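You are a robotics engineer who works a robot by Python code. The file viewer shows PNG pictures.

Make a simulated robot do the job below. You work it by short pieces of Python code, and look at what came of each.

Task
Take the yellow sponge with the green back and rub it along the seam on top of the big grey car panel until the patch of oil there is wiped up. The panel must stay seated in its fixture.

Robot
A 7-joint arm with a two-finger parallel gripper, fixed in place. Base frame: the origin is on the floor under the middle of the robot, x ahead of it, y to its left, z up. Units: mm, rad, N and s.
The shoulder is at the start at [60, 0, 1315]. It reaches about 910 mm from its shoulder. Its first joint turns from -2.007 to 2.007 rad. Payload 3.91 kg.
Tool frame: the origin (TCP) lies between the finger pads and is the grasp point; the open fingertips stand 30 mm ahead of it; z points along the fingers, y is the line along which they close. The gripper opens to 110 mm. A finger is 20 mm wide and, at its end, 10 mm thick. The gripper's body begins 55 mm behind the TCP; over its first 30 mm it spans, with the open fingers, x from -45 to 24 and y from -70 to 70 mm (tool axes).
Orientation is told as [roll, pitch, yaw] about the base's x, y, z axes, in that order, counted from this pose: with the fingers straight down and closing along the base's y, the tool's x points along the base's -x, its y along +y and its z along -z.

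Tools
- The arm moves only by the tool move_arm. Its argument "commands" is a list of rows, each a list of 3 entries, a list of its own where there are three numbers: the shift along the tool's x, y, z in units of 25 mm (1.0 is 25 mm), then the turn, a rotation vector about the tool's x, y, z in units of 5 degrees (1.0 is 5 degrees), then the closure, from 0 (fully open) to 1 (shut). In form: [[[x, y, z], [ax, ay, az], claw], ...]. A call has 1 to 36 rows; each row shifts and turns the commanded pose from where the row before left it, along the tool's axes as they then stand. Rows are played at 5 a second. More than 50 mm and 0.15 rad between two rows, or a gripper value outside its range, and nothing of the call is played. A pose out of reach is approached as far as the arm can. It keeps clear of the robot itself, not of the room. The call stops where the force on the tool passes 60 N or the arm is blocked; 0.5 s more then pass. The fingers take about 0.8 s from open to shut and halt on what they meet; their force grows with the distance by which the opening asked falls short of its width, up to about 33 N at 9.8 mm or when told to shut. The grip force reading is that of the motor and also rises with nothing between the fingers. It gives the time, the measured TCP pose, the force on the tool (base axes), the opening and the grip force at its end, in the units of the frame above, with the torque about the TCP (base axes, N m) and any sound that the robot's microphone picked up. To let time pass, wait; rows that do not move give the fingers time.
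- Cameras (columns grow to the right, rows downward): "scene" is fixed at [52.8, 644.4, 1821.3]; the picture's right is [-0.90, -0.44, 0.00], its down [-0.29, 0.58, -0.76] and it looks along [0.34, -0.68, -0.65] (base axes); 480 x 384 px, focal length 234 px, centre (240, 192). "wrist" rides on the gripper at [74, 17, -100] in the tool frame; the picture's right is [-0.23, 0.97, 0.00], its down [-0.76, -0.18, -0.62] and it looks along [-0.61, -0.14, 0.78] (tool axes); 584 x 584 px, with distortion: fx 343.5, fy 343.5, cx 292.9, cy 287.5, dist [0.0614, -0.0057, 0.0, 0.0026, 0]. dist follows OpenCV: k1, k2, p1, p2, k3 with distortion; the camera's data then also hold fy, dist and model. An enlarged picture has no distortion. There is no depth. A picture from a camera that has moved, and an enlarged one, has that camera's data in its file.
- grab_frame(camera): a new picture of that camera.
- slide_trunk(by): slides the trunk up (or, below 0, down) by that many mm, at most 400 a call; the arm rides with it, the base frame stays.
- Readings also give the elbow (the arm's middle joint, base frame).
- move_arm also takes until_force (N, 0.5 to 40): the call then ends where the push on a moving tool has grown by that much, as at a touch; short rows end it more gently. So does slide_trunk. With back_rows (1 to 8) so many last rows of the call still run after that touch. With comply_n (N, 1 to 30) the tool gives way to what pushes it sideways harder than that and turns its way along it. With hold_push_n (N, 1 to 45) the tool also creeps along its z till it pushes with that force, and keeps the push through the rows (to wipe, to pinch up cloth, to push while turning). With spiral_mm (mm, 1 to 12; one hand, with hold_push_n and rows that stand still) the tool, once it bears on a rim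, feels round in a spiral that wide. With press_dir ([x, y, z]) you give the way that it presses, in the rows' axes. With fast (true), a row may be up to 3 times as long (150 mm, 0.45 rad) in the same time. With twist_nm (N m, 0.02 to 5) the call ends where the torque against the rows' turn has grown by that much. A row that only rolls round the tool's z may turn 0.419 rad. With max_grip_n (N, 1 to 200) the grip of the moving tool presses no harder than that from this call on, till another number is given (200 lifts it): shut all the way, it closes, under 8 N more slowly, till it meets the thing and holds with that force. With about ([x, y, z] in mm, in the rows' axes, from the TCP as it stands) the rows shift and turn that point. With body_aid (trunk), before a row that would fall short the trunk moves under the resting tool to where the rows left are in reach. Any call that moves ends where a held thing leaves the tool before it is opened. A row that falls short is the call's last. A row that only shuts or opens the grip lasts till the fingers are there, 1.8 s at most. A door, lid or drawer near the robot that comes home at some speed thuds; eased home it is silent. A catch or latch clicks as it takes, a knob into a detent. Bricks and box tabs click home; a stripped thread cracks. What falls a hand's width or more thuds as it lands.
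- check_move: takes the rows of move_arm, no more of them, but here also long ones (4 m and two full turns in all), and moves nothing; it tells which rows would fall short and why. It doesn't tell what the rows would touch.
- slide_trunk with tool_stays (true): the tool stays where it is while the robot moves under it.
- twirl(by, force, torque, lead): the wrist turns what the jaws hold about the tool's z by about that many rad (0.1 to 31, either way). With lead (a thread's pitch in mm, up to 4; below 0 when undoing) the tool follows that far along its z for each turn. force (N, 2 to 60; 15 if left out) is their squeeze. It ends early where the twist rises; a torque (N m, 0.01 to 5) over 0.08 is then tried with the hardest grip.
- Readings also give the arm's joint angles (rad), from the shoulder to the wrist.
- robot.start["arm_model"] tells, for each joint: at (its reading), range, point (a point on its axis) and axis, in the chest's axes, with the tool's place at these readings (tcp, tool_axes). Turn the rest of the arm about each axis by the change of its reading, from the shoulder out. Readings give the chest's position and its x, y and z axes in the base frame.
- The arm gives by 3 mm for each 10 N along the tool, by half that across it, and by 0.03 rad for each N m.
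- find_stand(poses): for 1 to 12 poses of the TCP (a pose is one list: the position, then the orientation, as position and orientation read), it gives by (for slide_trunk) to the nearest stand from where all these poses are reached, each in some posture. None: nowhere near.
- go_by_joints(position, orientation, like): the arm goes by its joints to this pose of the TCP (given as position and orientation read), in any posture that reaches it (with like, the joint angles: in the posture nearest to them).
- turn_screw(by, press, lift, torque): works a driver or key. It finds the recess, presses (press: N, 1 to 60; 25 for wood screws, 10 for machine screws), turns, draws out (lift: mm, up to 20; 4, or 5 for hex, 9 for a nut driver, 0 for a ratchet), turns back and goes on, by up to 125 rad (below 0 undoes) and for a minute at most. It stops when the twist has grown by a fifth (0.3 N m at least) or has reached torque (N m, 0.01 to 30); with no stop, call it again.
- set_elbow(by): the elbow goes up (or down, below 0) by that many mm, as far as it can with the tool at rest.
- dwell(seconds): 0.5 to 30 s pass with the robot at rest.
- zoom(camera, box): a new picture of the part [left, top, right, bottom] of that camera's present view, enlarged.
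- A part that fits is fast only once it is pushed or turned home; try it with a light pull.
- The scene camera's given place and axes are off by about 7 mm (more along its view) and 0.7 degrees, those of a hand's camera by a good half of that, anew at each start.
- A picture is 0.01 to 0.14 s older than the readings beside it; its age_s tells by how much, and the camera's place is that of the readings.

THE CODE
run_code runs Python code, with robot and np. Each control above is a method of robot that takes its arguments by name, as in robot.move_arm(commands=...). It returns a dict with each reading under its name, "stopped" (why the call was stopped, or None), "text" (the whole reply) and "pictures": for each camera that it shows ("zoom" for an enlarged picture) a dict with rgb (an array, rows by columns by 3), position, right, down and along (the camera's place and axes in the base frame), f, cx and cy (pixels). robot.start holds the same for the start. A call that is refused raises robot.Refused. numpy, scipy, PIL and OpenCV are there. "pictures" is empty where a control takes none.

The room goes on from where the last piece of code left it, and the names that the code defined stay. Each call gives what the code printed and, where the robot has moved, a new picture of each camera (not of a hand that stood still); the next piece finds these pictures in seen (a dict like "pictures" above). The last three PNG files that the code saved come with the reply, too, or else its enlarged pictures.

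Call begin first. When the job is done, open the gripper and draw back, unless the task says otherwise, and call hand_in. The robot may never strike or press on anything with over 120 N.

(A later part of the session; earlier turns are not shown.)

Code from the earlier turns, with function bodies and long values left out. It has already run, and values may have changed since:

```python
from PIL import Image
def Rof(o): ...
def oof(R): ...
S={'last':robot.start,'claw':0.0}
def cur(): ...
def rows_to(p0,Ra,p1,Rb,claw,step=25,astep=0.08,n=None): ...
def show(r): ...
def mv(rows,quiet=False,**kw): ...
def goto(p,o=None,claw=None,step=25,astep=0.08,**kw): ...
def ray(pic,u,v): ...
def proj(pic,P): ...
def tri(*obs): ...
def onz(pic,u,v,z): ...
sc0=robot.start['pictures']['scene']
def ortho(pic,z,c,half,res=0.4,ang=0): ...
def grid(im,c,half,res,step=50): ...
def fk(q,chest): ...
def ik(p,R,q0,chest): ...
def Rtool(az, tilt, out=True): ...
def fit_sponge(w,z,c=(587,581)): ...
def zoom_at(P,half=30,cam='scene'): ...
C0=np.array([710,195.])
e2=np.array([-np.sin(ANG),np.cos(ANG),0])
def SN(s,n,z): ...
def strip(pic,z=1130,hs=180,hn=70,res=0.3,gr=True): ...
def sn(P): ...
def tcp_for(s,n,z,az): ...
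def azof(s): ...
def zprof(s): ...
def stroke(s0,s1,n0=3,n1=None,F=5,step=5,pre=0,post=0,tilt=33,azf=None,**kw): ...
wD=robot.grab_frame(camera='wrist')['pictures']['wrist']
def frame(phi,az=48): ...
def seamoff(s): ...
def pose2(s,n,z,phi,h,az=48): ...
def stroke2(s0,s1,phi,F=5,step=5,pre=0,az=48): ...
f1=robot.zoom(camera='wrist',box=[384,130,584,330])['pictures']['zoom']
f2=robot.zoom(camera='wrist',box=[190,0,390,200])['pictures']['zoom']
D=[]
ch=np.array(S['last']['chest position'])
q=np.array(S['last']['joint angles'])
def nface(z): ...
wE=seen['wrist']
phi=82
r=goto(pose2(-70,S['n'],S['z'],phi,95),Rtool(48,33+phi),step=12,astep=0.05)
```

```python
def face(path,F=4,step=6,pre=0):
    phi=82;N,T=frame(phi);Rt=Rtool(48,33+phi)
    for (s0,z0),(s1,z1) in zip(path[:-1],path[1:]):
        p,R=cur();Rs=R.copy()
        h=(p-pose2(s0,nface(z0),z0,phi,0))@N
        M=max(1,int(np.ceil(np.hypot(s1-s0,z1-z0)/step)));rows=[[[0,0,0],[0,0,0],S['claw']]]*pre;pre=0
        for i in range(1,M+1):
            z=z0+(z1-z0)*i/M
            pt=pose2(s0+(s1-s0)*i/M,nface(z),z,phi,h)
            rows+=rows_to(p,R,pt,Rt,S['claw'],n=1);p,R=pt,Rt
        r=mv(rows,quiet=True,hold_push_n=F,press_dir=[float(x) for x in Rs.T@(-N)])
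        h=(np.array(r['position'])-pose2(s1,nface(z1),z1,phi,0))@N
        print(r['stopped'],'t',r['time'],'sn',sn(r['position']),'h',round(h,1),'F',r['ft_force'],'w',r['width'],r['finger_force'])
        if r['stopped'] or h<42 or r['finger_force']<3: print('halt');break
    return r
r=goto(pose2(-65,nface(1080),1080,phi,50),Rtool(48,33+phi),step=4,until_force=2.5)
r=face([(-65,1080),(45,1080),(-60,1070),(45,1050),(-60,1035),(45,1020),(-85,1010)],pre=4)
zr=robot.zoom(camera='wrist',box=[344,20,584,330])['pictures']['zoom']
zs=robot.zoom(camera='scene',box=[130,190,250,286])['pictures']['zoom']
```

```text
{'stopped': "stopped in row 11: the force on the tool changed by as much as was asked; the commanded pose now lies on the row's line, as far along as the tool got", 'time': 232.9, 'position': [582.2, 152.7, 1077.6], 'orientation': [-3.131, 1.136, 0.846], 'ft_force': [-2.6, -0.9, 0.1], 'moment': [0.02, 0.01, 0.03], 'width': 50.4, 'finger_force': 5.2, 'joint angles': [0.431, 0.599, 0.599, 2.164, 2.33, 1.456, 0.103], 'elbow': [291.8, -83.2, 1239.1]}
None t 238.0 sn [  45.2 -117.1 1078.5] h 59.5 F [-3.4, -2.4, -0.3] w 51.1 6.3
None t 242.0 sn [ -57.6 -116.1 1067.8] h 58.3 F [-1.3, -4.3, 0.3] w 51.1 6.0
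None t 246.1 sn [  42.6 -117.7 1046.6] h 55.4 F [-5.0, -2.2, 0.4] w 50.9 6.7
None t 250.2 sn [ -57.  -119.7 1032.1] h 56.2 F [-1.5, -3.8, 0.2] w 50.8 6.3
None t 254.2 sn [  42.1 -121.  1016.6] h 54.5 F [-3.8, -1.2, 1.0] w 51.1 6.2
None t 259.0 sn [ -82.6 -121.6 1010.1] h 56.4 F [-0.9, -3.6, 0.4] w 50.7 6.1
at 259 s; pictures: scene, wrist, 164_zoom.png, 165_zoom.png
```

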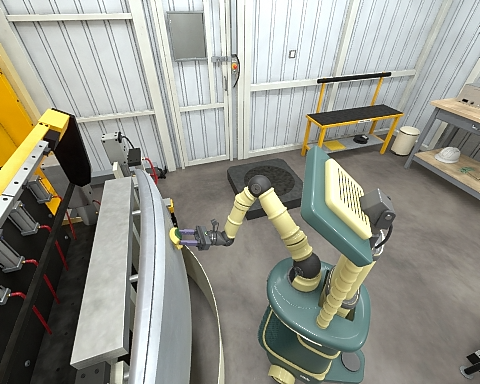

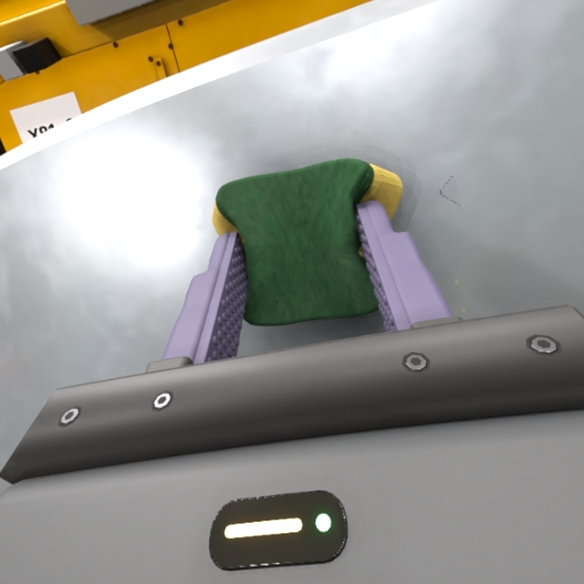

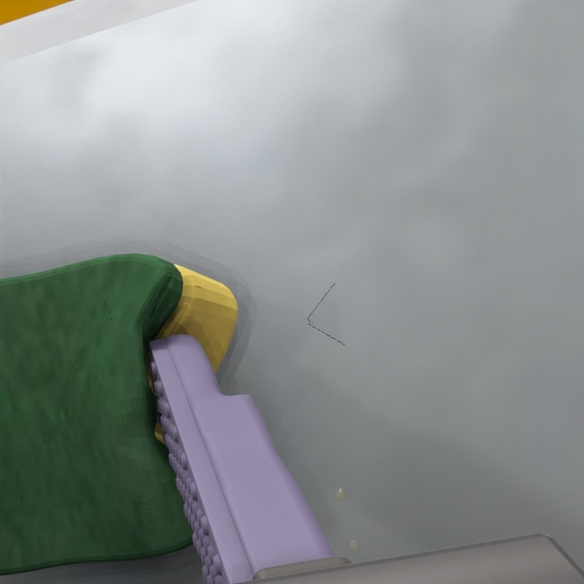

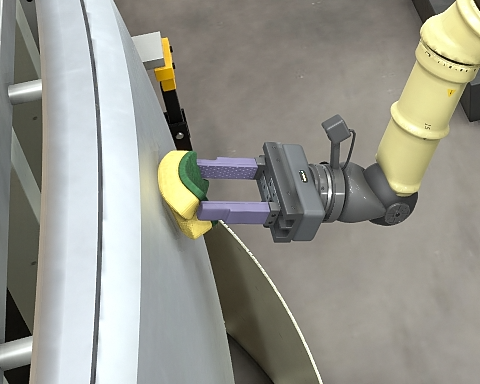

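```python
r=face([(-85,1010),(40,1012),(-55,1005),(40,990),(-55,970),(40,950),(-55,940),(40,930),(-55,915),(40,900),(-55,885),(40,875),(-85,875)])
zr=robot.zoom(camera='wrist',box=[284,0,584,330])['pictures']['zoom']
```

```text
None t 263.6 sn [  39.4 -122.1 1007.8] h 54.3 F [-4.2, -1.1, 0.2] w 50.9 7.3
None t 267.2 sn [ -54.  -122.5 1002.9] h 55.2 F [-0.9, -3.6, 0.3] w 51.3 6.7
None t 271.0 sn [  39.5 -125.1  984.7] h 54.5 F [-4.3, -1.8, 0.5] w 51.2 6.9
None t 274.8 sn [ -53.8 -125.6  969.9] h 54.5 F [-1.5, -4.6, 1.1] w 51.0 6.5
None t 278.6 sn [  38.4 -128.8  946.3] h 53.9 F [-4.4, -0.9, 0.9] w 51.1 7.2
None t 282.2 sn [ -52.3 -131.6  938.2] h 56.7 F [-1.8, -3.9, 0.4] w 51.0 6.9
None t 285.8 sn [  37.5 -131.8  926.1] h 54.3 F [-3.0, -2.9, 0.2] w 51.2 6.5
None t 289.7 sn [ -52.6 -133.   914.3] h 55.2 F [-1.2, -4.5, 0.3] w 51.1 5.8
None t 293.6 sn [  38.  -133.6  894.6] h 52.2 F [-3.9, -2.2, 0.2] w 51.0 7.0
None t 297.4 sn [ -54.  -133.8  883.9] h 52.5 F [-1.3, -4.4, 0.0] w 50.9 6.0
None t 301.0 sn [  37.  -135.3  870.8] h 51.4 F [-4.7, -1.6, -0.3] w 50.8 6.7
None t 305.6 sn [ -83.  -133.5  873.9] h 52.2 F [-1.9, -3.7, -0.4] w 50.8 6.1
at 306 s; pictures: scene, wrist, 179_zoom.png
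```

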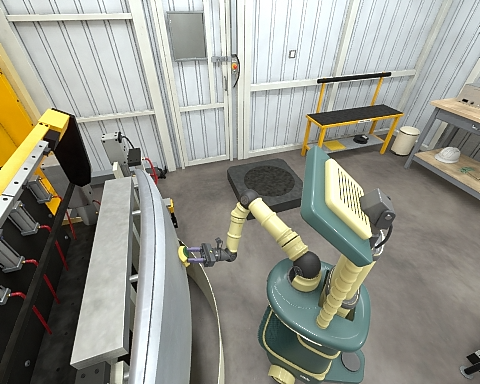

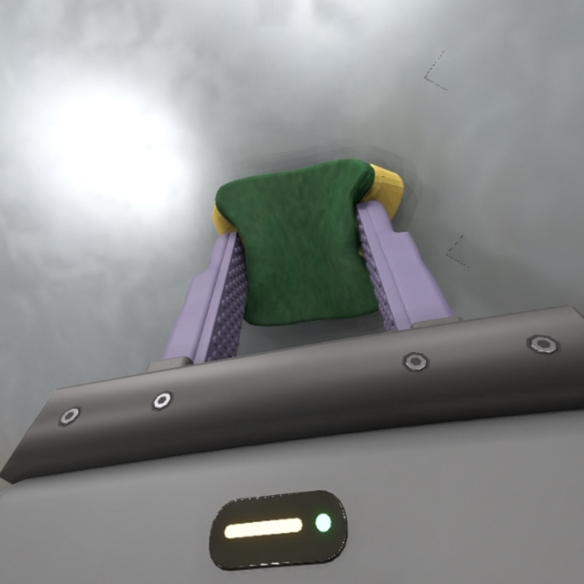

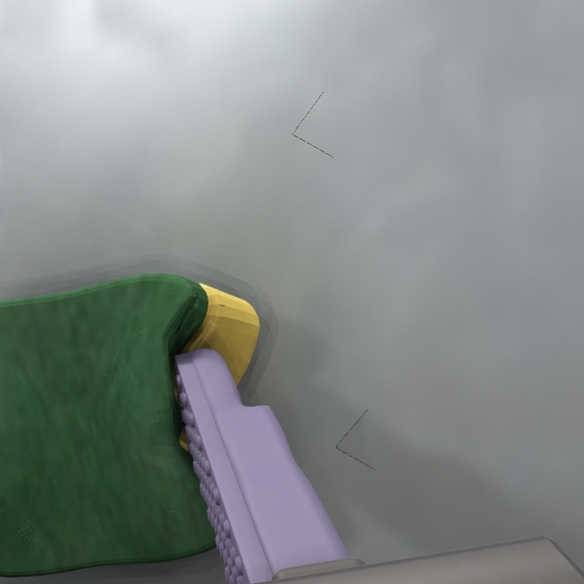

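```python
def onface(pic,u,v):
    o,d=ray(pic,u,v);ts=np.linspace(50,900,3400);P=o+ts[:,None]*d;Q=P-np.r_[C0,0]
    e=np.abs(Q@e2-np.interp(P[:,2],[600,850,900,950,1000,1035,1070,1100],[-100,-83,-79,-74.3,-68.6,-64.2,-58.6,-55]));return sn(P[e.argmin()])
a=onface(zr,310,130);b=onface(zr,352,443);print(a,b)
zb_,za_=float(b[2])+3,float(a[2])+3
r=face([(-85,875),(35,zb_),(-45,zb_),(35,zb_-4),(-45,zb_+4),(35,zb_),(-45,zb_),(35,za_),(-45,za_),(35,za_-4),(-45,za_+4),(35,za_),(-60,za_)],F=4.5)
p,R=cur(); r=goto(p+frame(82)[0]*50,step=10,quiet=True)
r=goto(SN(-10,-230,1060),Rtool(48,55),step=15,astep=0.05)
f2=robot.zoom(camera='wrist',box=[190,0,390,200])['pictures']['zoom']
```

```text
[-11.9 -75.2 939.2] [-12.1 -82.2 859.7]
None t 310.3 sn [  31.8 -135.8  857. ] h 50.3 F [-4.1, -1.1, 0.3] w 51.1 7.0
None t 313.5 sn [ -42.9 -133.8  860.5] h 49.5 F [-1.2, -5.9, -0.4] w 51.0 7.0
None t 316.8 sn [  33.  -134.3  854.2] h 48.5 F [-5.2, -2.1, 0.7] w 51.0 6.8
None t 320.0 sn [ -42.7 -133.4  864.1] h 49.5 F [-1.7, -4.9, -0.9] w 51.1 6.8
None t 323.3 sn [  33.5 -133.5  858.4] h 48.2 F [-5.1, -2.3, 1.2] w 51.3 7.1
None t 326.6 sn [ -43.6 -132.4  859.5] h 48.0 F [-2.4, -4.8, -0.2] w 51.3 6.9
None t 330.9 sn [  33.9 -125.2  936.7] h 49.1 F [-4.9, -2.7, -1.1] w 51.5 8.3
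None t 334.1 sn [ -43.1 -126.1  940. ] h 51.2 F [-2.1, -5.0, 0.5] w 51.0 6.5
None t 337.4 sn [  31.  -126.2  935.6] h 49.9 F [-4.8, -2.5, 1.2] w 51.1 7.7
None t 340.7 sn [ -41.1 -125.7  943.3] h 51.1 F [-1.8, -4.7, 0.2] w 51.0 6.9
None t 343.8 sn [  32.5 -127.5  937. ] h 51.3 F [-4.3, -3.2, 0.1] w 51.0 6.7
None t 347.4 sn [ -57.4 -126.6  941.5] h 52.5 F [-1.6, -4.8, 0.5] w 51.0 7.5
{'stopped': None, 'time': 353.6, 'position': [549.8, 28.8, 1059.2], 'orientation': [-0.003, 0.957, -2.31], 'ft_force': [0.1, -0.4, -0.2], 'moment': [-0.01, 0.03, 0.02], 'width': 50.4, 'finger_force': 4.3, 'joint angles': [0.757, 0.208, 0.592, 1.953, 1.089, 0.778, 1.375], 'elbow': [157.0, -59.9, 1311.0]}
at 354 s; pictures: scene, wrist, 195_zoom.png
```

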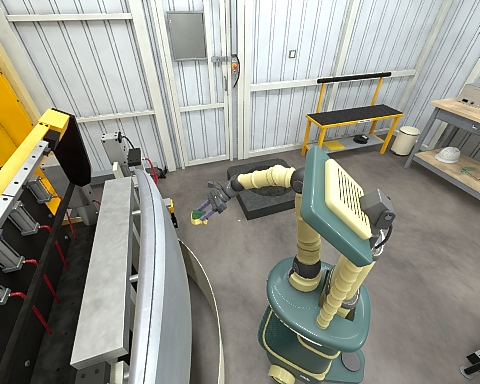

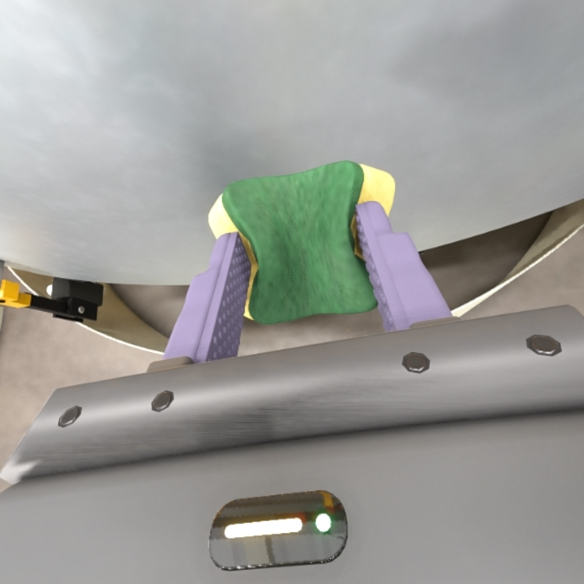

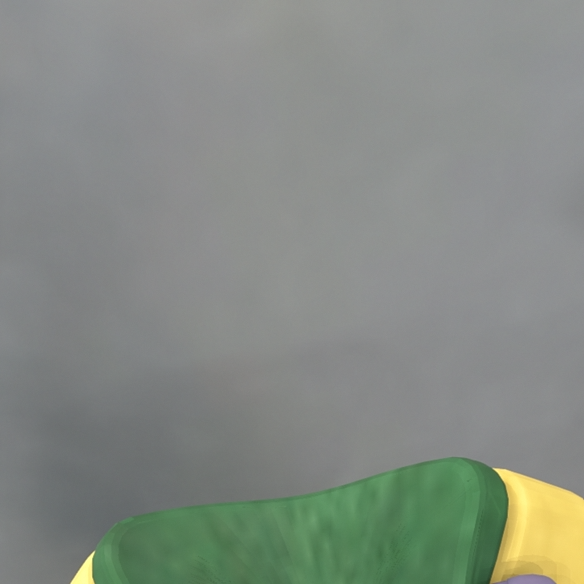

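```python
r=robot.slide_trunk(by=200);S['last']=r;show(r)
r=goto(SN(-15,-130,1215),Rtool(48,45),step=15,astep=0.05)
g1=robot.zoom(camera='wrist',box=[200,40,400,200])['pictures']['zoom']
wF=robot.grab_frame(camera='wrist')['pictures']['wrist']
u,v=proj(wF,SN(-15,-23,1123))[0]
g2=robot.zoom(camera='wrist',box=[int(u-50),int(v-50),int(u+50),int(v+50)])['pictures']['zoom']
```

```text
{'stopped': None, 'time': 356.5, 'position': [549.9, 29.8, 1260.1], 'orientation': [-0.003, 0.957, -2.31], 'ft_force': [-0.2, 0.0, 0.3], 'moment': [-0.01, 0.0, -0.04], 'width': 50.4, 'finger_force': 3.8, 'joint angles': [0.771, 0.209, 0.611, 1.95, 1.08, 0.775, 1.384], 'elbow': [156.4, -62.7, 1507.3]}
{'stopped': None, 'time': 358.6, 'position': [612.1, 108.9, 1213.2], 'orientation': [0.0, 0.791, -2.3], 'ft_force': [-0.1, 0.3, 0.5], 'moment': [0.02, -0.04, 0.0], 'width': 50.4, 'finger_force': 4.1, 'joint angles': [0.377, 0.386, 0.499, 1.759, 0.707, 0.569, 1.822], 'elbow': [231.1, -46.8, 1482.2]}
at 359 s; pictures: scene, wrist, 199_zoom.png, 201_zoom.png
```

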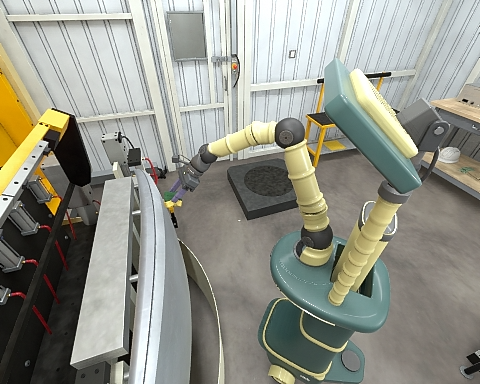

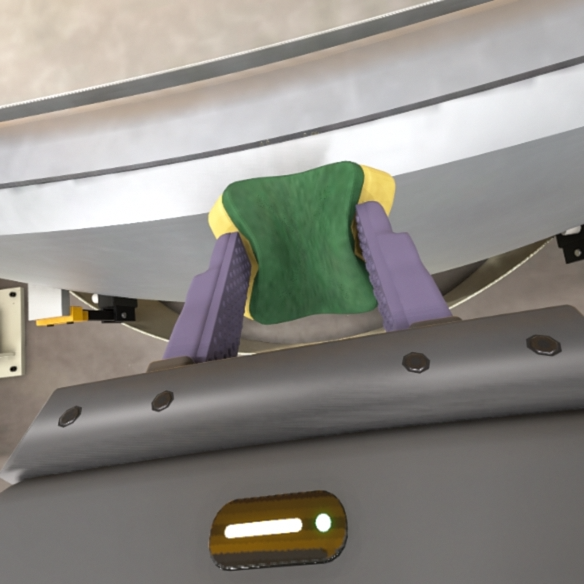

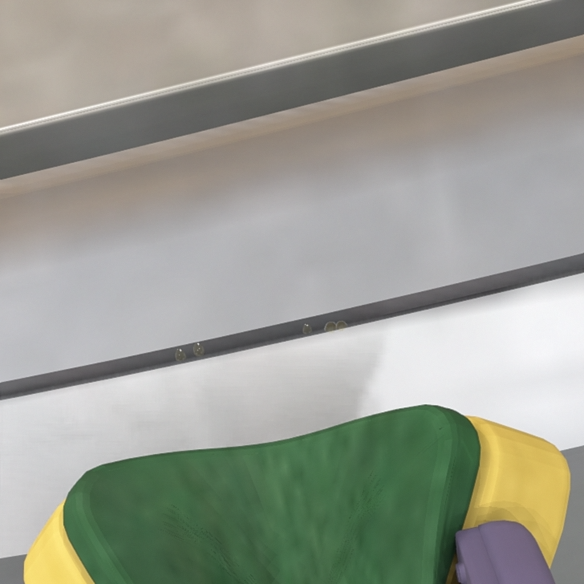

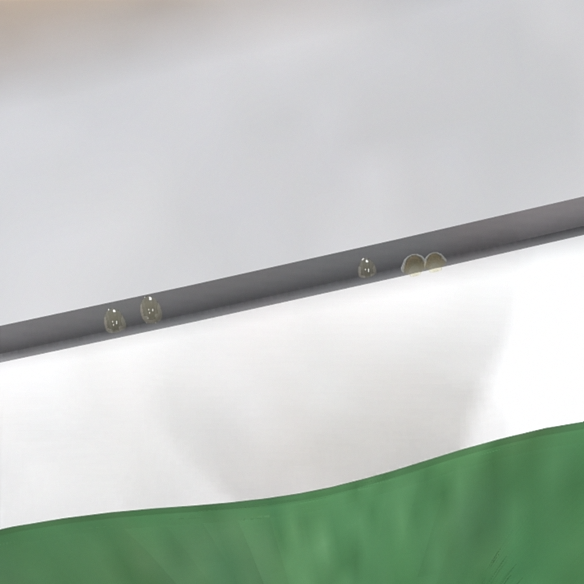

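```python
Re=Rtool(48,23)
r=goto(SN(-70,-52,1215),Re,step=15,astep=0.05)
r=goto(SN(-70,-52,1170),Re,step=3,until_force=2)
print(sn(r['position']))
zs=zoom_at(SN(-70,-25,1135),22)
```

```text
{'stopped': None, 'time': 360.6, 'position': [624.7, 202.2, 1217.2], 'orientation': [-0.004, 0.398, -2.307], 'ft_force': [0.2, -0.2, 0.3], 'moment': [-0.04, -0.03, 0.01], 'width': 50.4, 'finger_force': 4.1, 'joint angles': [-0.175, 0.51, 0.159, 1.346, 0.154, 0.955, 2.538], 'elbow': [278.1, 44.7, 1453.4]}
{'stopped': "stopped in row 11: the force on the tool changed by as much as was asked; the commanded pose now lies on the row's line, as far along as the tool got", 'time': 363.3, 'position': [622.9, 203.4, 1191.1], 'orientation': [-0.005, 0.401, -2.307], 'ft_force': [0.0, -1.6, 2.0], 'moment': [0.0, -0.02, 0.01], 'width': 50.1, 'finger_force': 4.7, 'joint angles': [-0.173, 0.518, 0.157, 1.414, 0.164, 0.876, 2.519], 'elbow': [280.2, 42.3, 1453.7]}
[ -70.3  -52.  1191.1]
at 363 s; pictures: scene, wrist, 205_zoom.png
```

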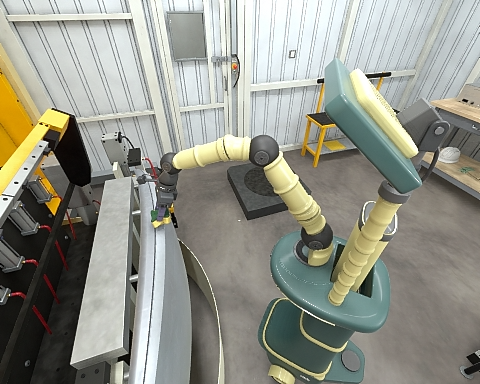

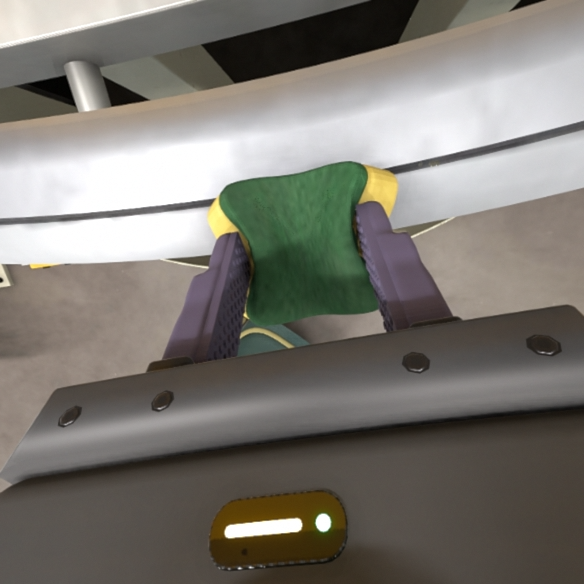

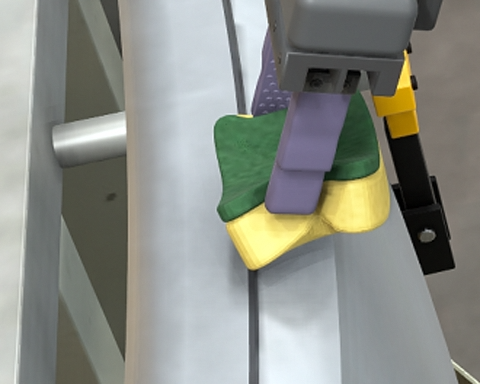

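```python
def edge(s0,s1,n,z,step=4):
    p,R=cur();M=int(np.ceil(abs(s1-s0)/step));rows=[]
    for i in range(0,M+1):
        s=s0+(s1-s0)*i/M
        pt=SN(s,n+seamoff(s)-2,z+zprof(s)-1)
        rows+=rows_to(p,R,pt,Re,S['claw'],n=1);p,R=pt,Re
    r=mv(rows,quiet=True,until_force=9)
    print(r['stopped'],'sn',sn(r['position']),'F',r['ft_force'],'w',r['width'],r['finger_force']);return r
r=edge(-70,35,-49,1189)
r=edge(35,-85,-45,1189)
zr=robot.zoom(camera='wrist',box=[370,100,520,250])['pictures']['zoom']
zs=zoom_at(SN(-70,-25,1135),22)
```

```text
None sn [  35.4  -50.8 1186.9] F [-1.2, -0.2, 1.5] w 50.4 4.9
None sn [ -86.3  -45.2 1189. ] F [0.9, -1.2, 1.6] w 50.4 5.1
at 376 s; pictures: scene, wrist, 209_zoom.png, 210_zoom.png
```

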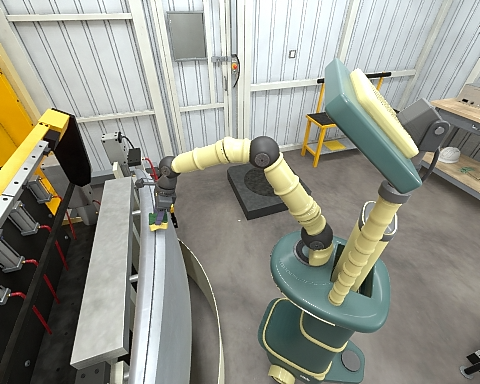

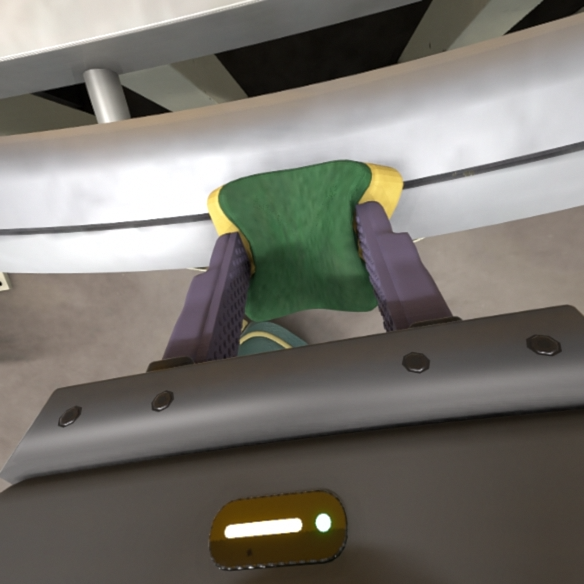

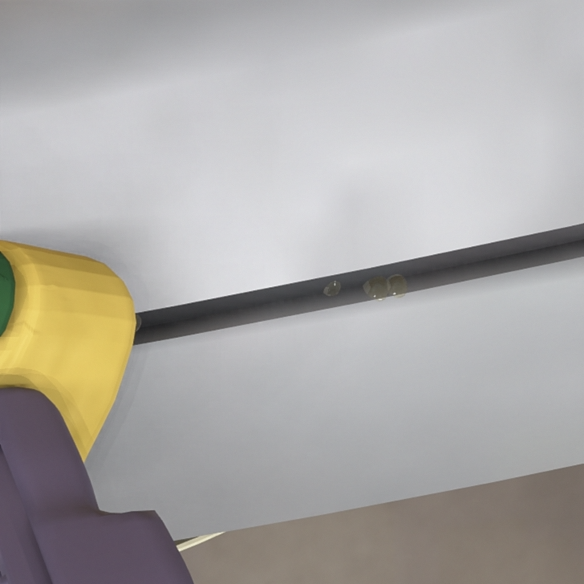

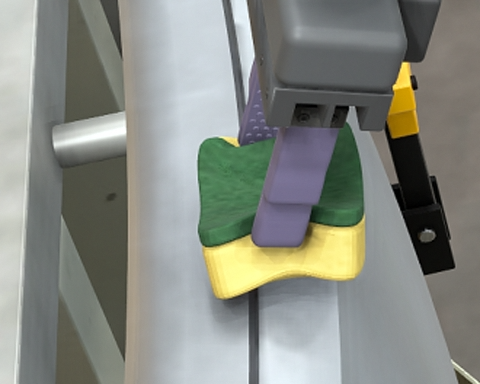

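```python
za=robot.zoom(camera='wrist',box=[170,120,440,390])['pictures']['zoom']
zs=zoom_at(SN(-100,-35,1150),17)
```

```text
at 376 s; pictures: 212_zoom.png, 213_zoom.png
```

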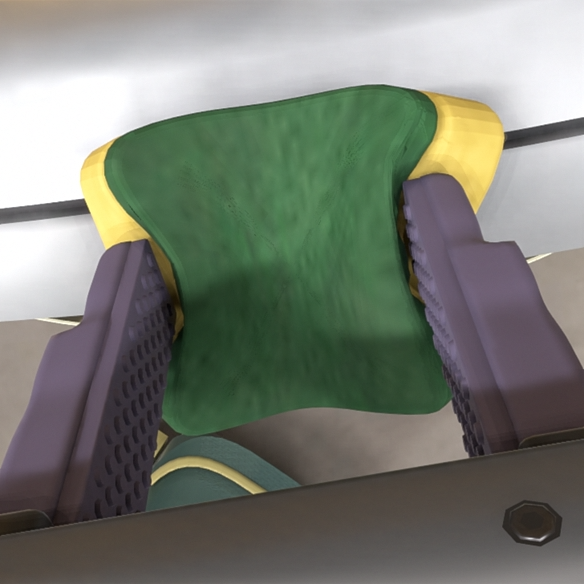

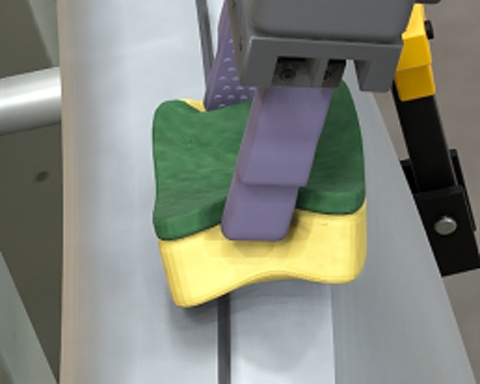

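```python
p,R=cur(); r=goto(p+[0,0,12],step=4,quiet=True)
S['n'],S['z']=-22,1124;phi=12
r=goto(pose2(-70,S['n'],S['z'],phi,76),Rtool(48,33+phi),step=8,astep=0.04)
z1_=zoom_at(SN(-90,-35,1150),22)
r=goto(pose2(-70,S['n'],S['z'],phi,50),Rtool(48,33+phi),step=3,until_force=2.5)
r=stroke2(-70,35,phi,F=8,pre=6,step=3.5)
z2_=zoom_at(SN(20,-35,1150),22)
r=stroke2(35,-100,phi,F=8,step=4)
zr=robot.zoom(camera='wrist',box=[400,160,550,310])['pictures']['zoom']
z3_=zoom_at(SN(-100,-35,1150),22)
Image.fromarray(np.hstack([z['rgb'] for z in (z1_,z2_,z3_)])).save('o1.png');Image.fromarray(zr['rgb']).save('o2.png')
```

```text
{'stopped': None, 'time': 379.2, 'position': [627.0, 206.4, 1197.9], 'orientation': [-0.003, 0.787, -2.303], 'ft_force': [-0.2, 0.2, 0.6], 'moment': [-0.01, 0.02, -0.03], 'width': 50.2, 'finger_force': 3.8, 'joint angles': [0.136, 0.463, 0.476, 1.691, 0.553, 0.419, 2.091], 'elbow': [262.6, -10.7, 1466.8]}
{'stopped': "stopped in row 6: the force on the tool changed by as much as was asked; the commanded pose now lies on the row's line, as far along as the tool got", 'time': 380.9, 'position': [628.8, 208.2, 1185.5], 'orientation': [-0.002, 0.788, -2.303], 'ft_force': [0.2, 0.1, 2.5], 'moment': [0.0, 0.0, 0.03], 'width': 50.4, 'finger_force': 4.1, 'joint angles': [0.134, 0.482, 0.485, 1.703, 0.562, 0.389, 2.073], 'elbow': [267.8, -11.0, 1463.6]}
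None t 388.6 sn [  32.3  -41.6 1173.2] h 54.0 F [-3.5, 1.3, 7.8] w 51.0 6.7 q [0.192, 0.656, 0.421, 1.424, 0.517, 0.567, 2.009]
None t 395.8 sn [ -98.7  -39.2 1171.8] h 49.1 F [2.0, -2.4, 7.2] w 51.3 7.3 q [0.066, 0.468, 0.463, 1.775, 0.604, 0.297, 2.068]
at 396 s; pictures: scene, wrist, o1.png, o2.png
```

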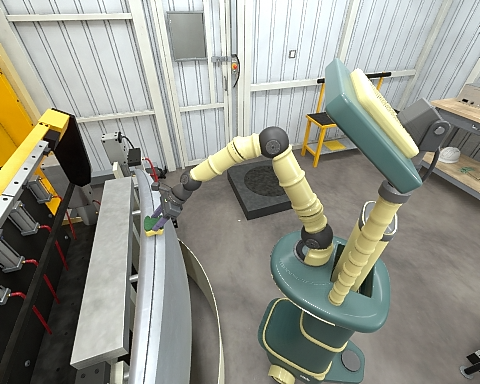

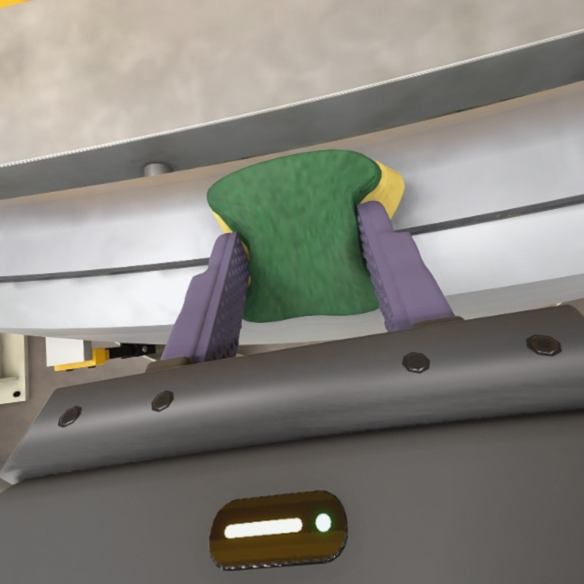

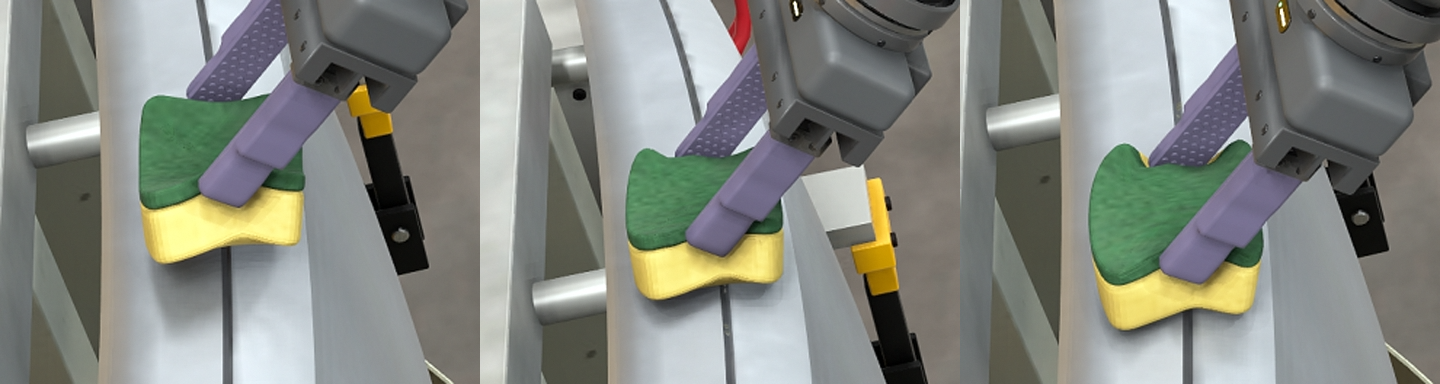

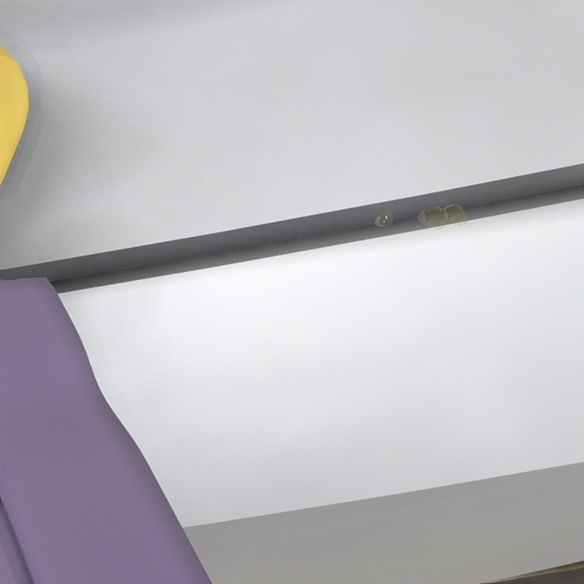

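```python
def stroke3(s0,s1,n1,F,step=3):
    n0=S['n'];N,T=frame(phi);Rt=Rtool(48,33+phi);p,R=cur();Rs=R.copy()
    h=(p-pose2(s0,n0,S['z'],phi,0))@N
    M=int(np.ceil(abs(s1-s0)/step));rows=[]
    for i in range(1,M+1):
        pt=pose2(s0+(s1-s0)*i/M,n0+(n1-n0)*min(1,3*i/M),S['z'],phi,h)
        rows+=rows_to(p,R,pt,Rt,S['claw'],n=1);p,R=pt,Rt
    S['n']=n1
    r=mv(rows,quiet=True,hold_push_n=F,press_dir=[float(x) for x in Rs.T@(-N)])
    h=(np.array(r['position'])-pose2(s1,n1,S['z'],phi,0))@N
    print(r['stopped'],'t',r['time'],'sn',sn(r['position']),'h',round(h,1),'F',r['ft_force'],'w',r['width'],r['finger_force']);return r
r=stroke3(-100,25,-19,8.5,step=4)
r=stroke3(25,-25,-25,8.5)
r=stroke3(-25,75,-27,8.5)
z3_=zoom_at(SN(40,-35,1135),22)
wG=robot.grab_frame(camera='wrist')['pictures']['wrist']
u,v=proj(wG,SN(0,-23,1123))[0];print(u,v)
zr=robot.zoom(camera='wrist',box=[max(0,int(u-60)),int(v-60),max(0,int(u-60))+120,int(v+60)])['pictures']['zoom']
```

```text
None t 402.6 sn [  21.6  -38.5 1172.3] h 52.8 F [-2.8, 1.9, 7.6] w 51.2 6.9
None t 406.4 sn [ -21.   -44.1 1170.1] h 49.1 F [2.6, -2.7, 6.3] w 51.5 7.7
None t 413.5 sn [  69.7  -44.5 1168.2] h 51.2 F [-3.8, 2.5, 9.4] w 51.4 7.5
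174.91914134264792 270.32586047791585
at 414 s; pictures: scene, wrist, 227_zoom.png, 229_zoom.png
```

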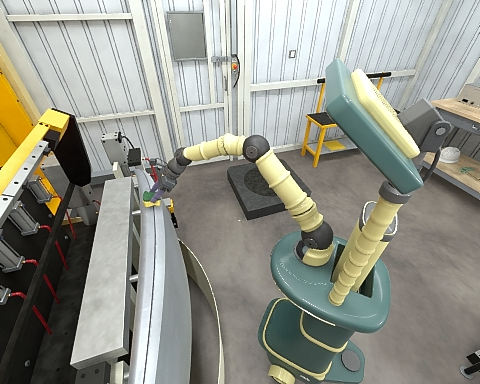

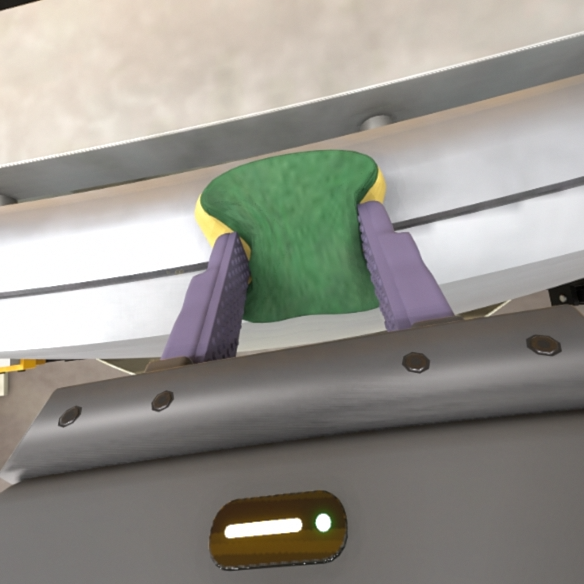

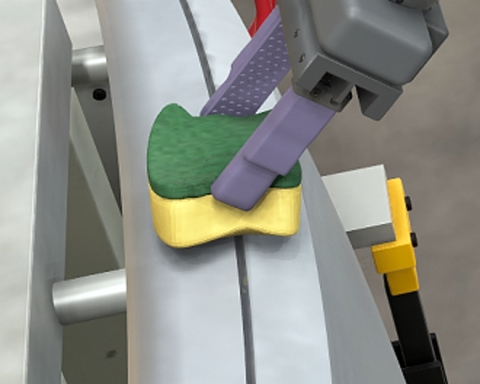

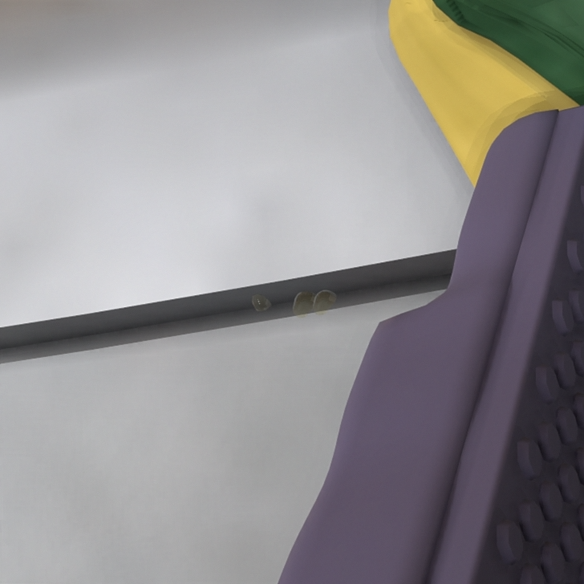

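```python
p,R=cur(); r=goto(p+frame(12)[0]*32,step=6)
z1_=zoom_at(np.array(r['position'])+[0,0,-25],22)
ch=np.array(S['last']['chest position']);q=np.array(S['last']['joint angles'])
for cz in (ch[2],1300):
  for P in (SN(-80,140,1170),SN(-250,155,1160),np.array([578,571,1140])):
    print(cz,P.round(0),ik(P,Rtool(48,34),q,np.array([0,0,cz])))
```

```text
{'stopped': None, 'time': 415.2, 'position': [729.5, 108.9, 1195.5], 'orientation': [-0.014, 0.776, -2.311], 'ft_force': [0.5, -0.1, 0.1], 'moment': [0.02, 0.01, 0.04], 'width': 50.2, 'finger_force': 3.6, 'joint angles': [0.18, 0.686, 0.326, 1.258, 0.522, 0.733, 2.018], 'elbow': [332.1, -37.0, 1412.5]}
1133.5 [ 744.  353. 1170.] (array([-0.35,  1.04,  0.28,  0.53, -0.01,  1.03,  2.73]), 0.0)
1133.5 [ 628.  477. 1160.] (array([-0.6 ,  0.85,  0.16,  0.94, -0.05,  0.76,  3.  ]), 0.0)
1133.5 [ 578  571 1140] (array([-0.93,  0.99, -0.29,  0.75,  0.32,  0.84,  3.  ]), 0.0)
1300 [ 744.  353. 1170.] (array([-0.31,  1.13,  0.26,  0.89,  0.04,  0.6 ,  2.64]), 0.0)
1300 [ 628.  477. 1160.] (array([-0.59,  1.02,  0.16,  1.15, -0.07,  0.39,  3.  ]), 0.0)
1300 [ 578  571 1140] (array([-0.88,  1.13, -0.13,  0.96,  0.22,  0.47,  3.  ]), 0.0)
at 415 s; pictures: scene, wrist, 232_zoom.png
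```

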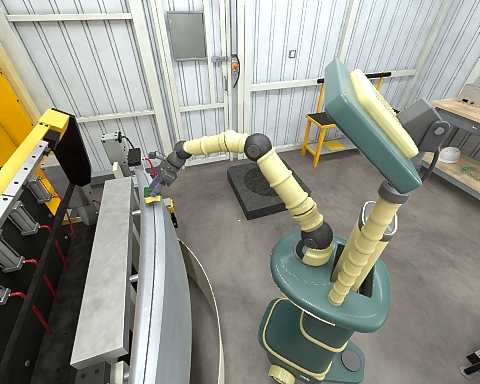

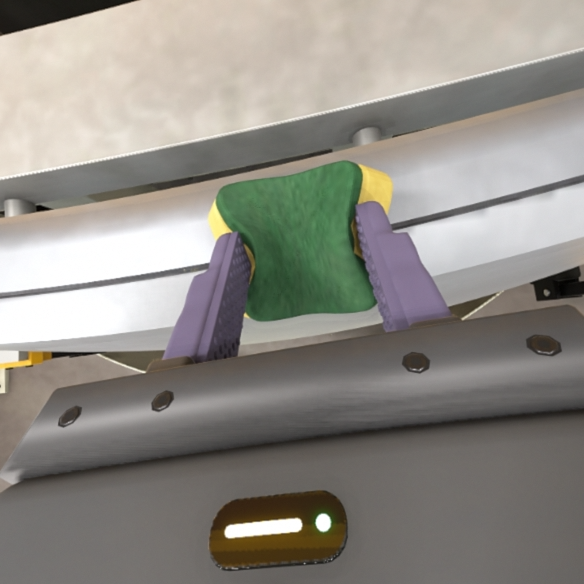

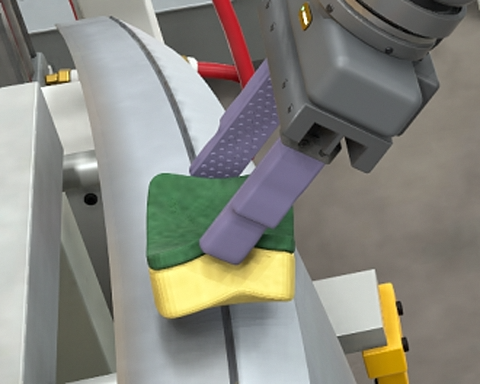

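```python
Rc=Rtool(48,38)
r=goto(SN(-90,0,1215),Rc,step=20,quiet=True)
r=goto(SN(-140,140,1200),Rc,step=18,quiet=True)
r=goto(SN(-260,155,1165),Rc,step=18)
zs=zoom_at(np.array(r['position'])+[0,0,-25],28)
```

```text
{'stopped': None, 'time': 421.3, 'position': [618.8, 483.0, 1166.3], 'orientation': [-0.004, 0.665, -2.302], 'ft_force': [0.2, 0.3, 0.6], 'moment': [-0.01, 0.01, -0.03], 'width': 50.2, 'finger_force': 3.9, 'joint angles': [-0.716, 0.799, -0.063, 1.054, 0.237, 0.644, 2.847], 'elbow': [290.4, 199.9, 1377.7]}
at 421 s; pictures: scene, wrist, 237_zoom.png
```

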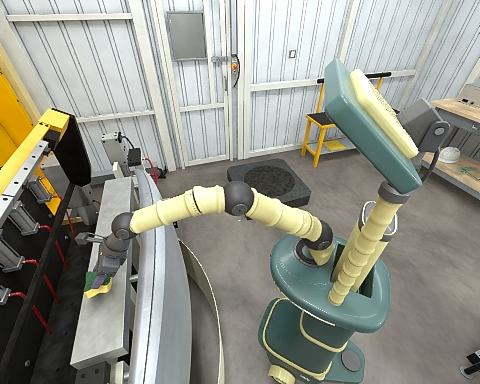

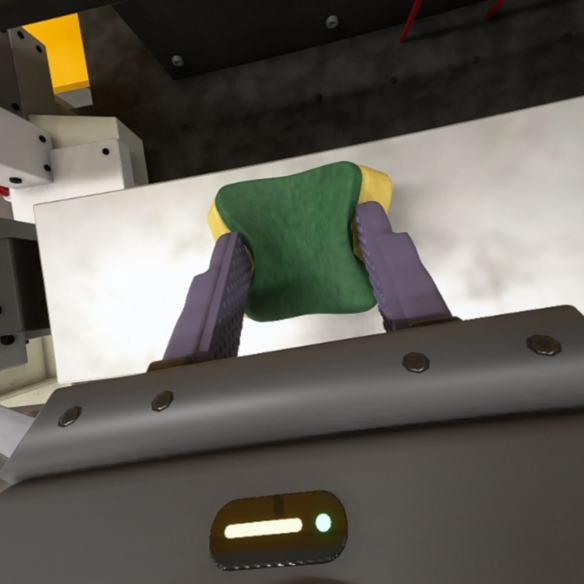

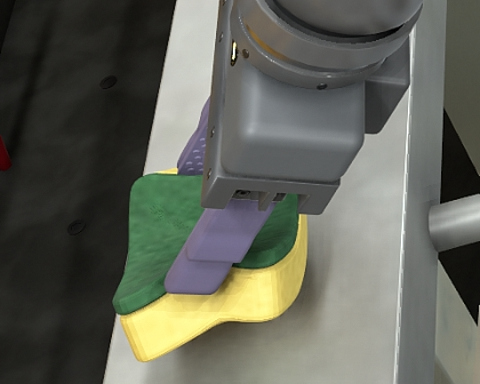

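```python
ch=np.array(S['last']['chest position']);q=np.array(S['last']['joint angles'])
for cz in (ch[2],1280):
  for az in (42,35,28,21):
    u=np.array([np.cos(np.radians(az)),np.sin(np.radians(az)),0])
    P=np.array([580,572,1150])-12*u
    qq,e=ik(P,Rtool(az,38),q,np.array([0,0,cz]));print(cz,az,qq,e,fk(qq,np.array([0,0,cz]))[2][3].round(0))
for az in (35,28,21):
    u=np.array([np.cos(np.radians(az)),np.sin(np.radians(az)),0])
    p,R=cur();print(az,robot.check_move(commands=rows_to(p,R,np.array([580,572,1160])-12*u,Rtool(az,38),S['claw'],step=8,astep=0.03))['text'])
```

```text
1133.5 42 [-1.07  0.93 -0.53  0.93  0.51  0.71  3.  ] 0.0 [ 235.  281. 1340.]
1133.5 35 [-1.23  1.05 -0.99  0.9   0.9   0.84  3.  ] 0.1 [ 205.  317. 1309.]
1133.5 28 [-1.32  1.34 -1.71  0.91  1.56  1.15  3.  ] 5.6 [ 189.  356. 1228.]
1133.5 21 [-1.36  1.35 -1.72  1.01  1.57  1.11  3.  ] 24.4 [ 175.  362. 1224.]
1280 42 [-1.    1.05 -0.31  1.1   0.41  0.37  3.  ] 0.0 [ 261.  292. 1443.]
1280 35 [-1.15  1.12 -0.62  1.08  0.72  0.45  3.  ] 0.0 [ 228.  322. 1422.]
1280 28 [-1.31  1.29 -1.09  1.04  1.16  0.66  3.  ] 0.1 [ 189.  357. 1371.]
1280 21 [-1.39  1.48 -1.5   1.08  1.57  0.87  3.  ] 13.5 [ 166.  374. 1313.]
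35 every row is in reach
28 would fall short: row 13 (row 13: joint 7 at its end (1 is at the shoulder); short by 8.0 mm and 0.035 rad; another posture of the arm reaches the last pose; with body_aid the robot looks for a place from which the rows are in reach)
21 would fall short: row 13, 14, 15, 16 (row 13: joint 7 at its end (1 is at the shoulder); short by 6.0 mm and 0.035 rad; another posture of the arm reaches the last pose; with body_aid the robot looks for a place from which the rows are in reach)
at 421 s; pictures: scene, wrist
```

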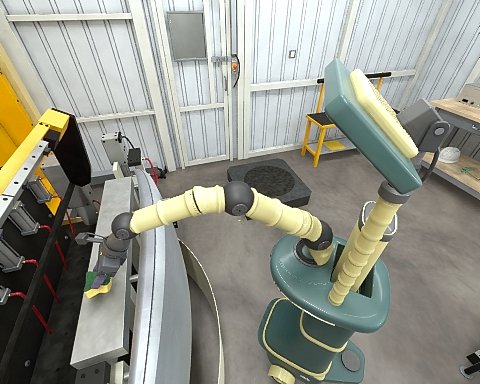

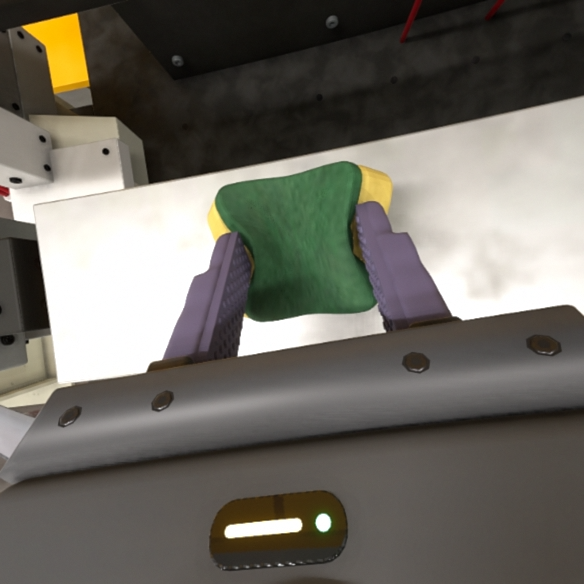

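```python
r=robot.slide_trunk(by=110,tool_stays=True);S['last']=r;show(r)
az=35;u=np.array([np.cos(np.radians(az)),np.sin(np.radians(az)),0]);Rp=Rtool(az,38)
Pp=np.array([578,570,0])-15*u
r=goto(Pp+[0,0,1160],Rp,step=8,astep=0.03)
r=goto(Pp+[0,0,1118],Rp,step=3,until_force=3.5)
zs=zoom_at(np.array(r['position'])+[0,0,-25],32)
```

```text
{'stopped': None, 'time': 423.4, 'position': [619.8, 484.0, 1166.2], 'orientation': [-0.005, 0.661, -2.302], 'ft_force': [0.2, -0.3, 0.4], 'moment': [-0.02, -0.02, 0.01], 'width': 50.2, 'finger_force': 3.5, 'joint angles': [-0.681, 0.897, 0.01, 1.211, 0.243, 0.387, 2.791], 'elbow': [314.2, 205.7, 1454.5]}
{'stopped': None, 'time': 426.9, 'position': [566.6, 560.6, 1161.9], 'orientation': [-0.001, 0.661, -2.528], 'ft_force': [0.9, 0.2, 0.0], 'moment': [0.02, 0.01, 0.01], 'width': 50.2, 'finger_force': 4.1, 'joint angles': [-1.159, 1.038, -0.63, 1.093, 0.658, 0.517, 3.03], 'elbow': [219.0, 312.7, 1414.8]}
{'stopped': "stopped in row 12: the force on the tool changed by as much as was asked; the commanded pose now lies on the row's line, as far along as the tool got", 'time': 429.8, 'position': [565.0, 562.2, 1134.3], 'orientation': [-0.001, 0.663, -2.535], 'ft_force': [0.1, 0.6, 2.9], 'moment': [0.05, -0.01, 0.0], 'width': 50.7, 'finger_force': 4.8, 'joint angles': [-1.208, 1.105, -0.731, 1.115, 0.855, 0.503, 2.925], 'elbow': [209.4, 324.7, 1393.0]}
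at 430 s; pictures: scene, wrist, 246_zoom.png
```

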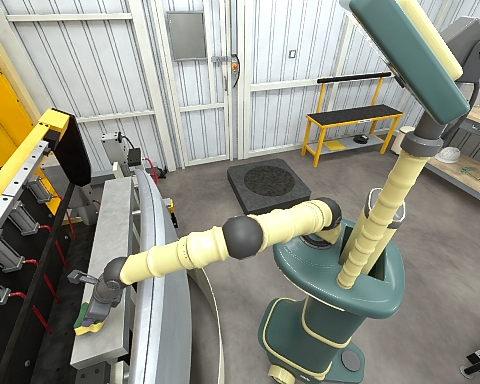

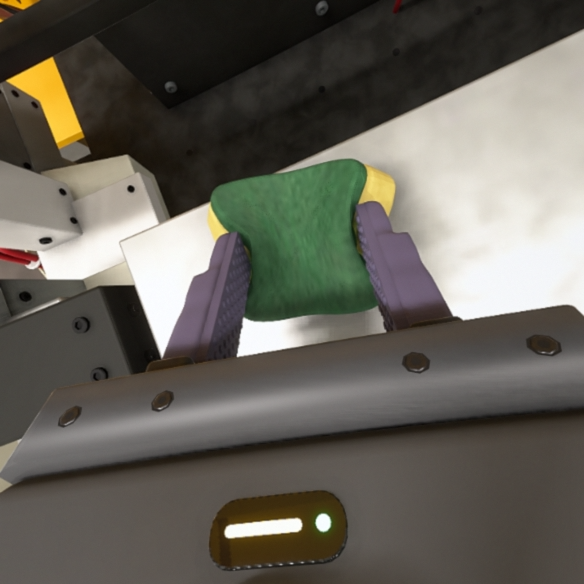

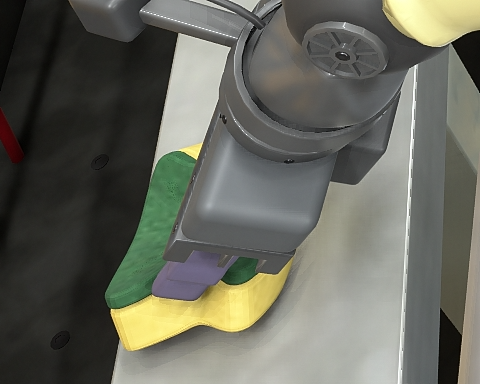

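```python
p,R=cur();dn=R.T@[0,0,-1.0]
rows=[]
for c in np.arange(0.52,0.07,-0.04):
    rows.append([list(map(float,dn*1.3/25)),[0,0,0],float(c)]);rows.append([[0,0,0],[0,0,0],float(c)])
rows+=[[[0,0,0],[0,0,0],0.0]]*3
r=mv(rows);S['claw']=0.0
zs=zoom_at(np.array(r['position'])+[0,0,-25],32)
```

```text
{'stopped': None, 'time': 435.2, 'position': [565.5, 563.4, 1116.9], 'orientation': [-0.001, 0.669, -2.536], 'ft_force': [0.2, 0.0, 0.3], 'moment': [0.03, 0.0, -0.03], 'width': 109.6, 'finger_force': 0.0, 'joint angles': [-1.203, 1.124, -0.71, 1.126, 0.869, 0.466, 2.909], 'elbow': [213.5, 328.8, 1389.2]}
at 435 s; pictures: scene, wrist, 249_zoom.png
```

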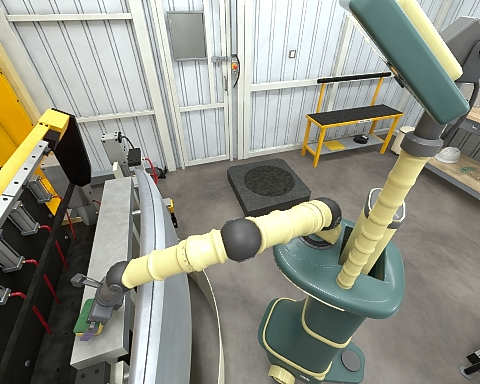

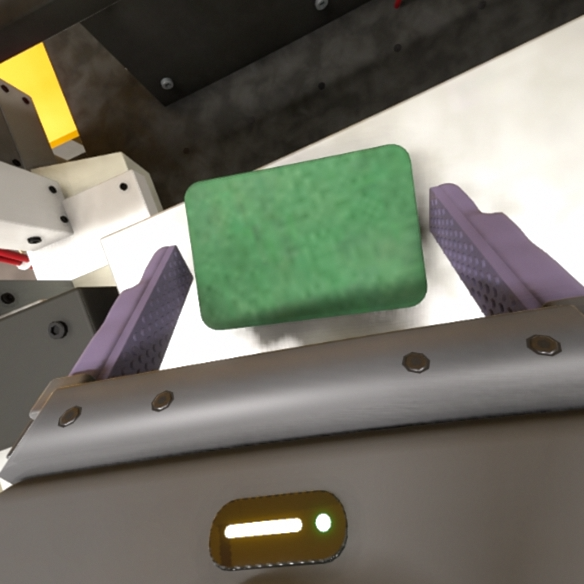

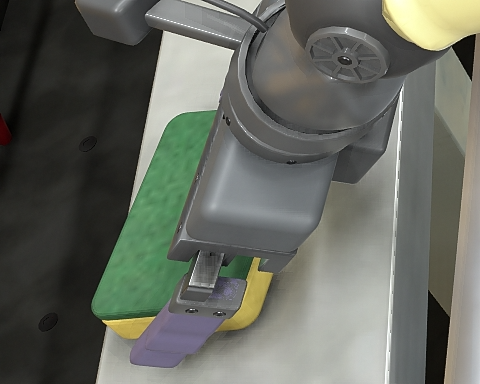

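```python
p,R=cur()
r=goto(p+[-4,-3,50],Rp,step=8,quiet=True)
r=goto([540,520,1230],Rtool(42,36),step=15,quiet=True)
w8=robot.grab_frame(camera='wrist')['pictures']['wrist'];print('sponge',fit_sponge(w8,1100))
views=[]
for s in(-110,10,140):
    r=goto(SN(s,-35,1215 if s>-100 else 1230),Rtool(48 if s<100 else 40,36),step=20,quiet=True)
    r=robot.dwell(seconds=0.5);S['last']=r
    views.append(robot.zoom(camera='wrist',box=[150,60,450,360])['pictures']['zoom'])
```

```text
sponge [578.8 570.3  94.3  64.8  57.6]
at 447 s; pictures: scene, wrist, 256_zoom.png, 259_zoom.png, 262_zoom.png
```

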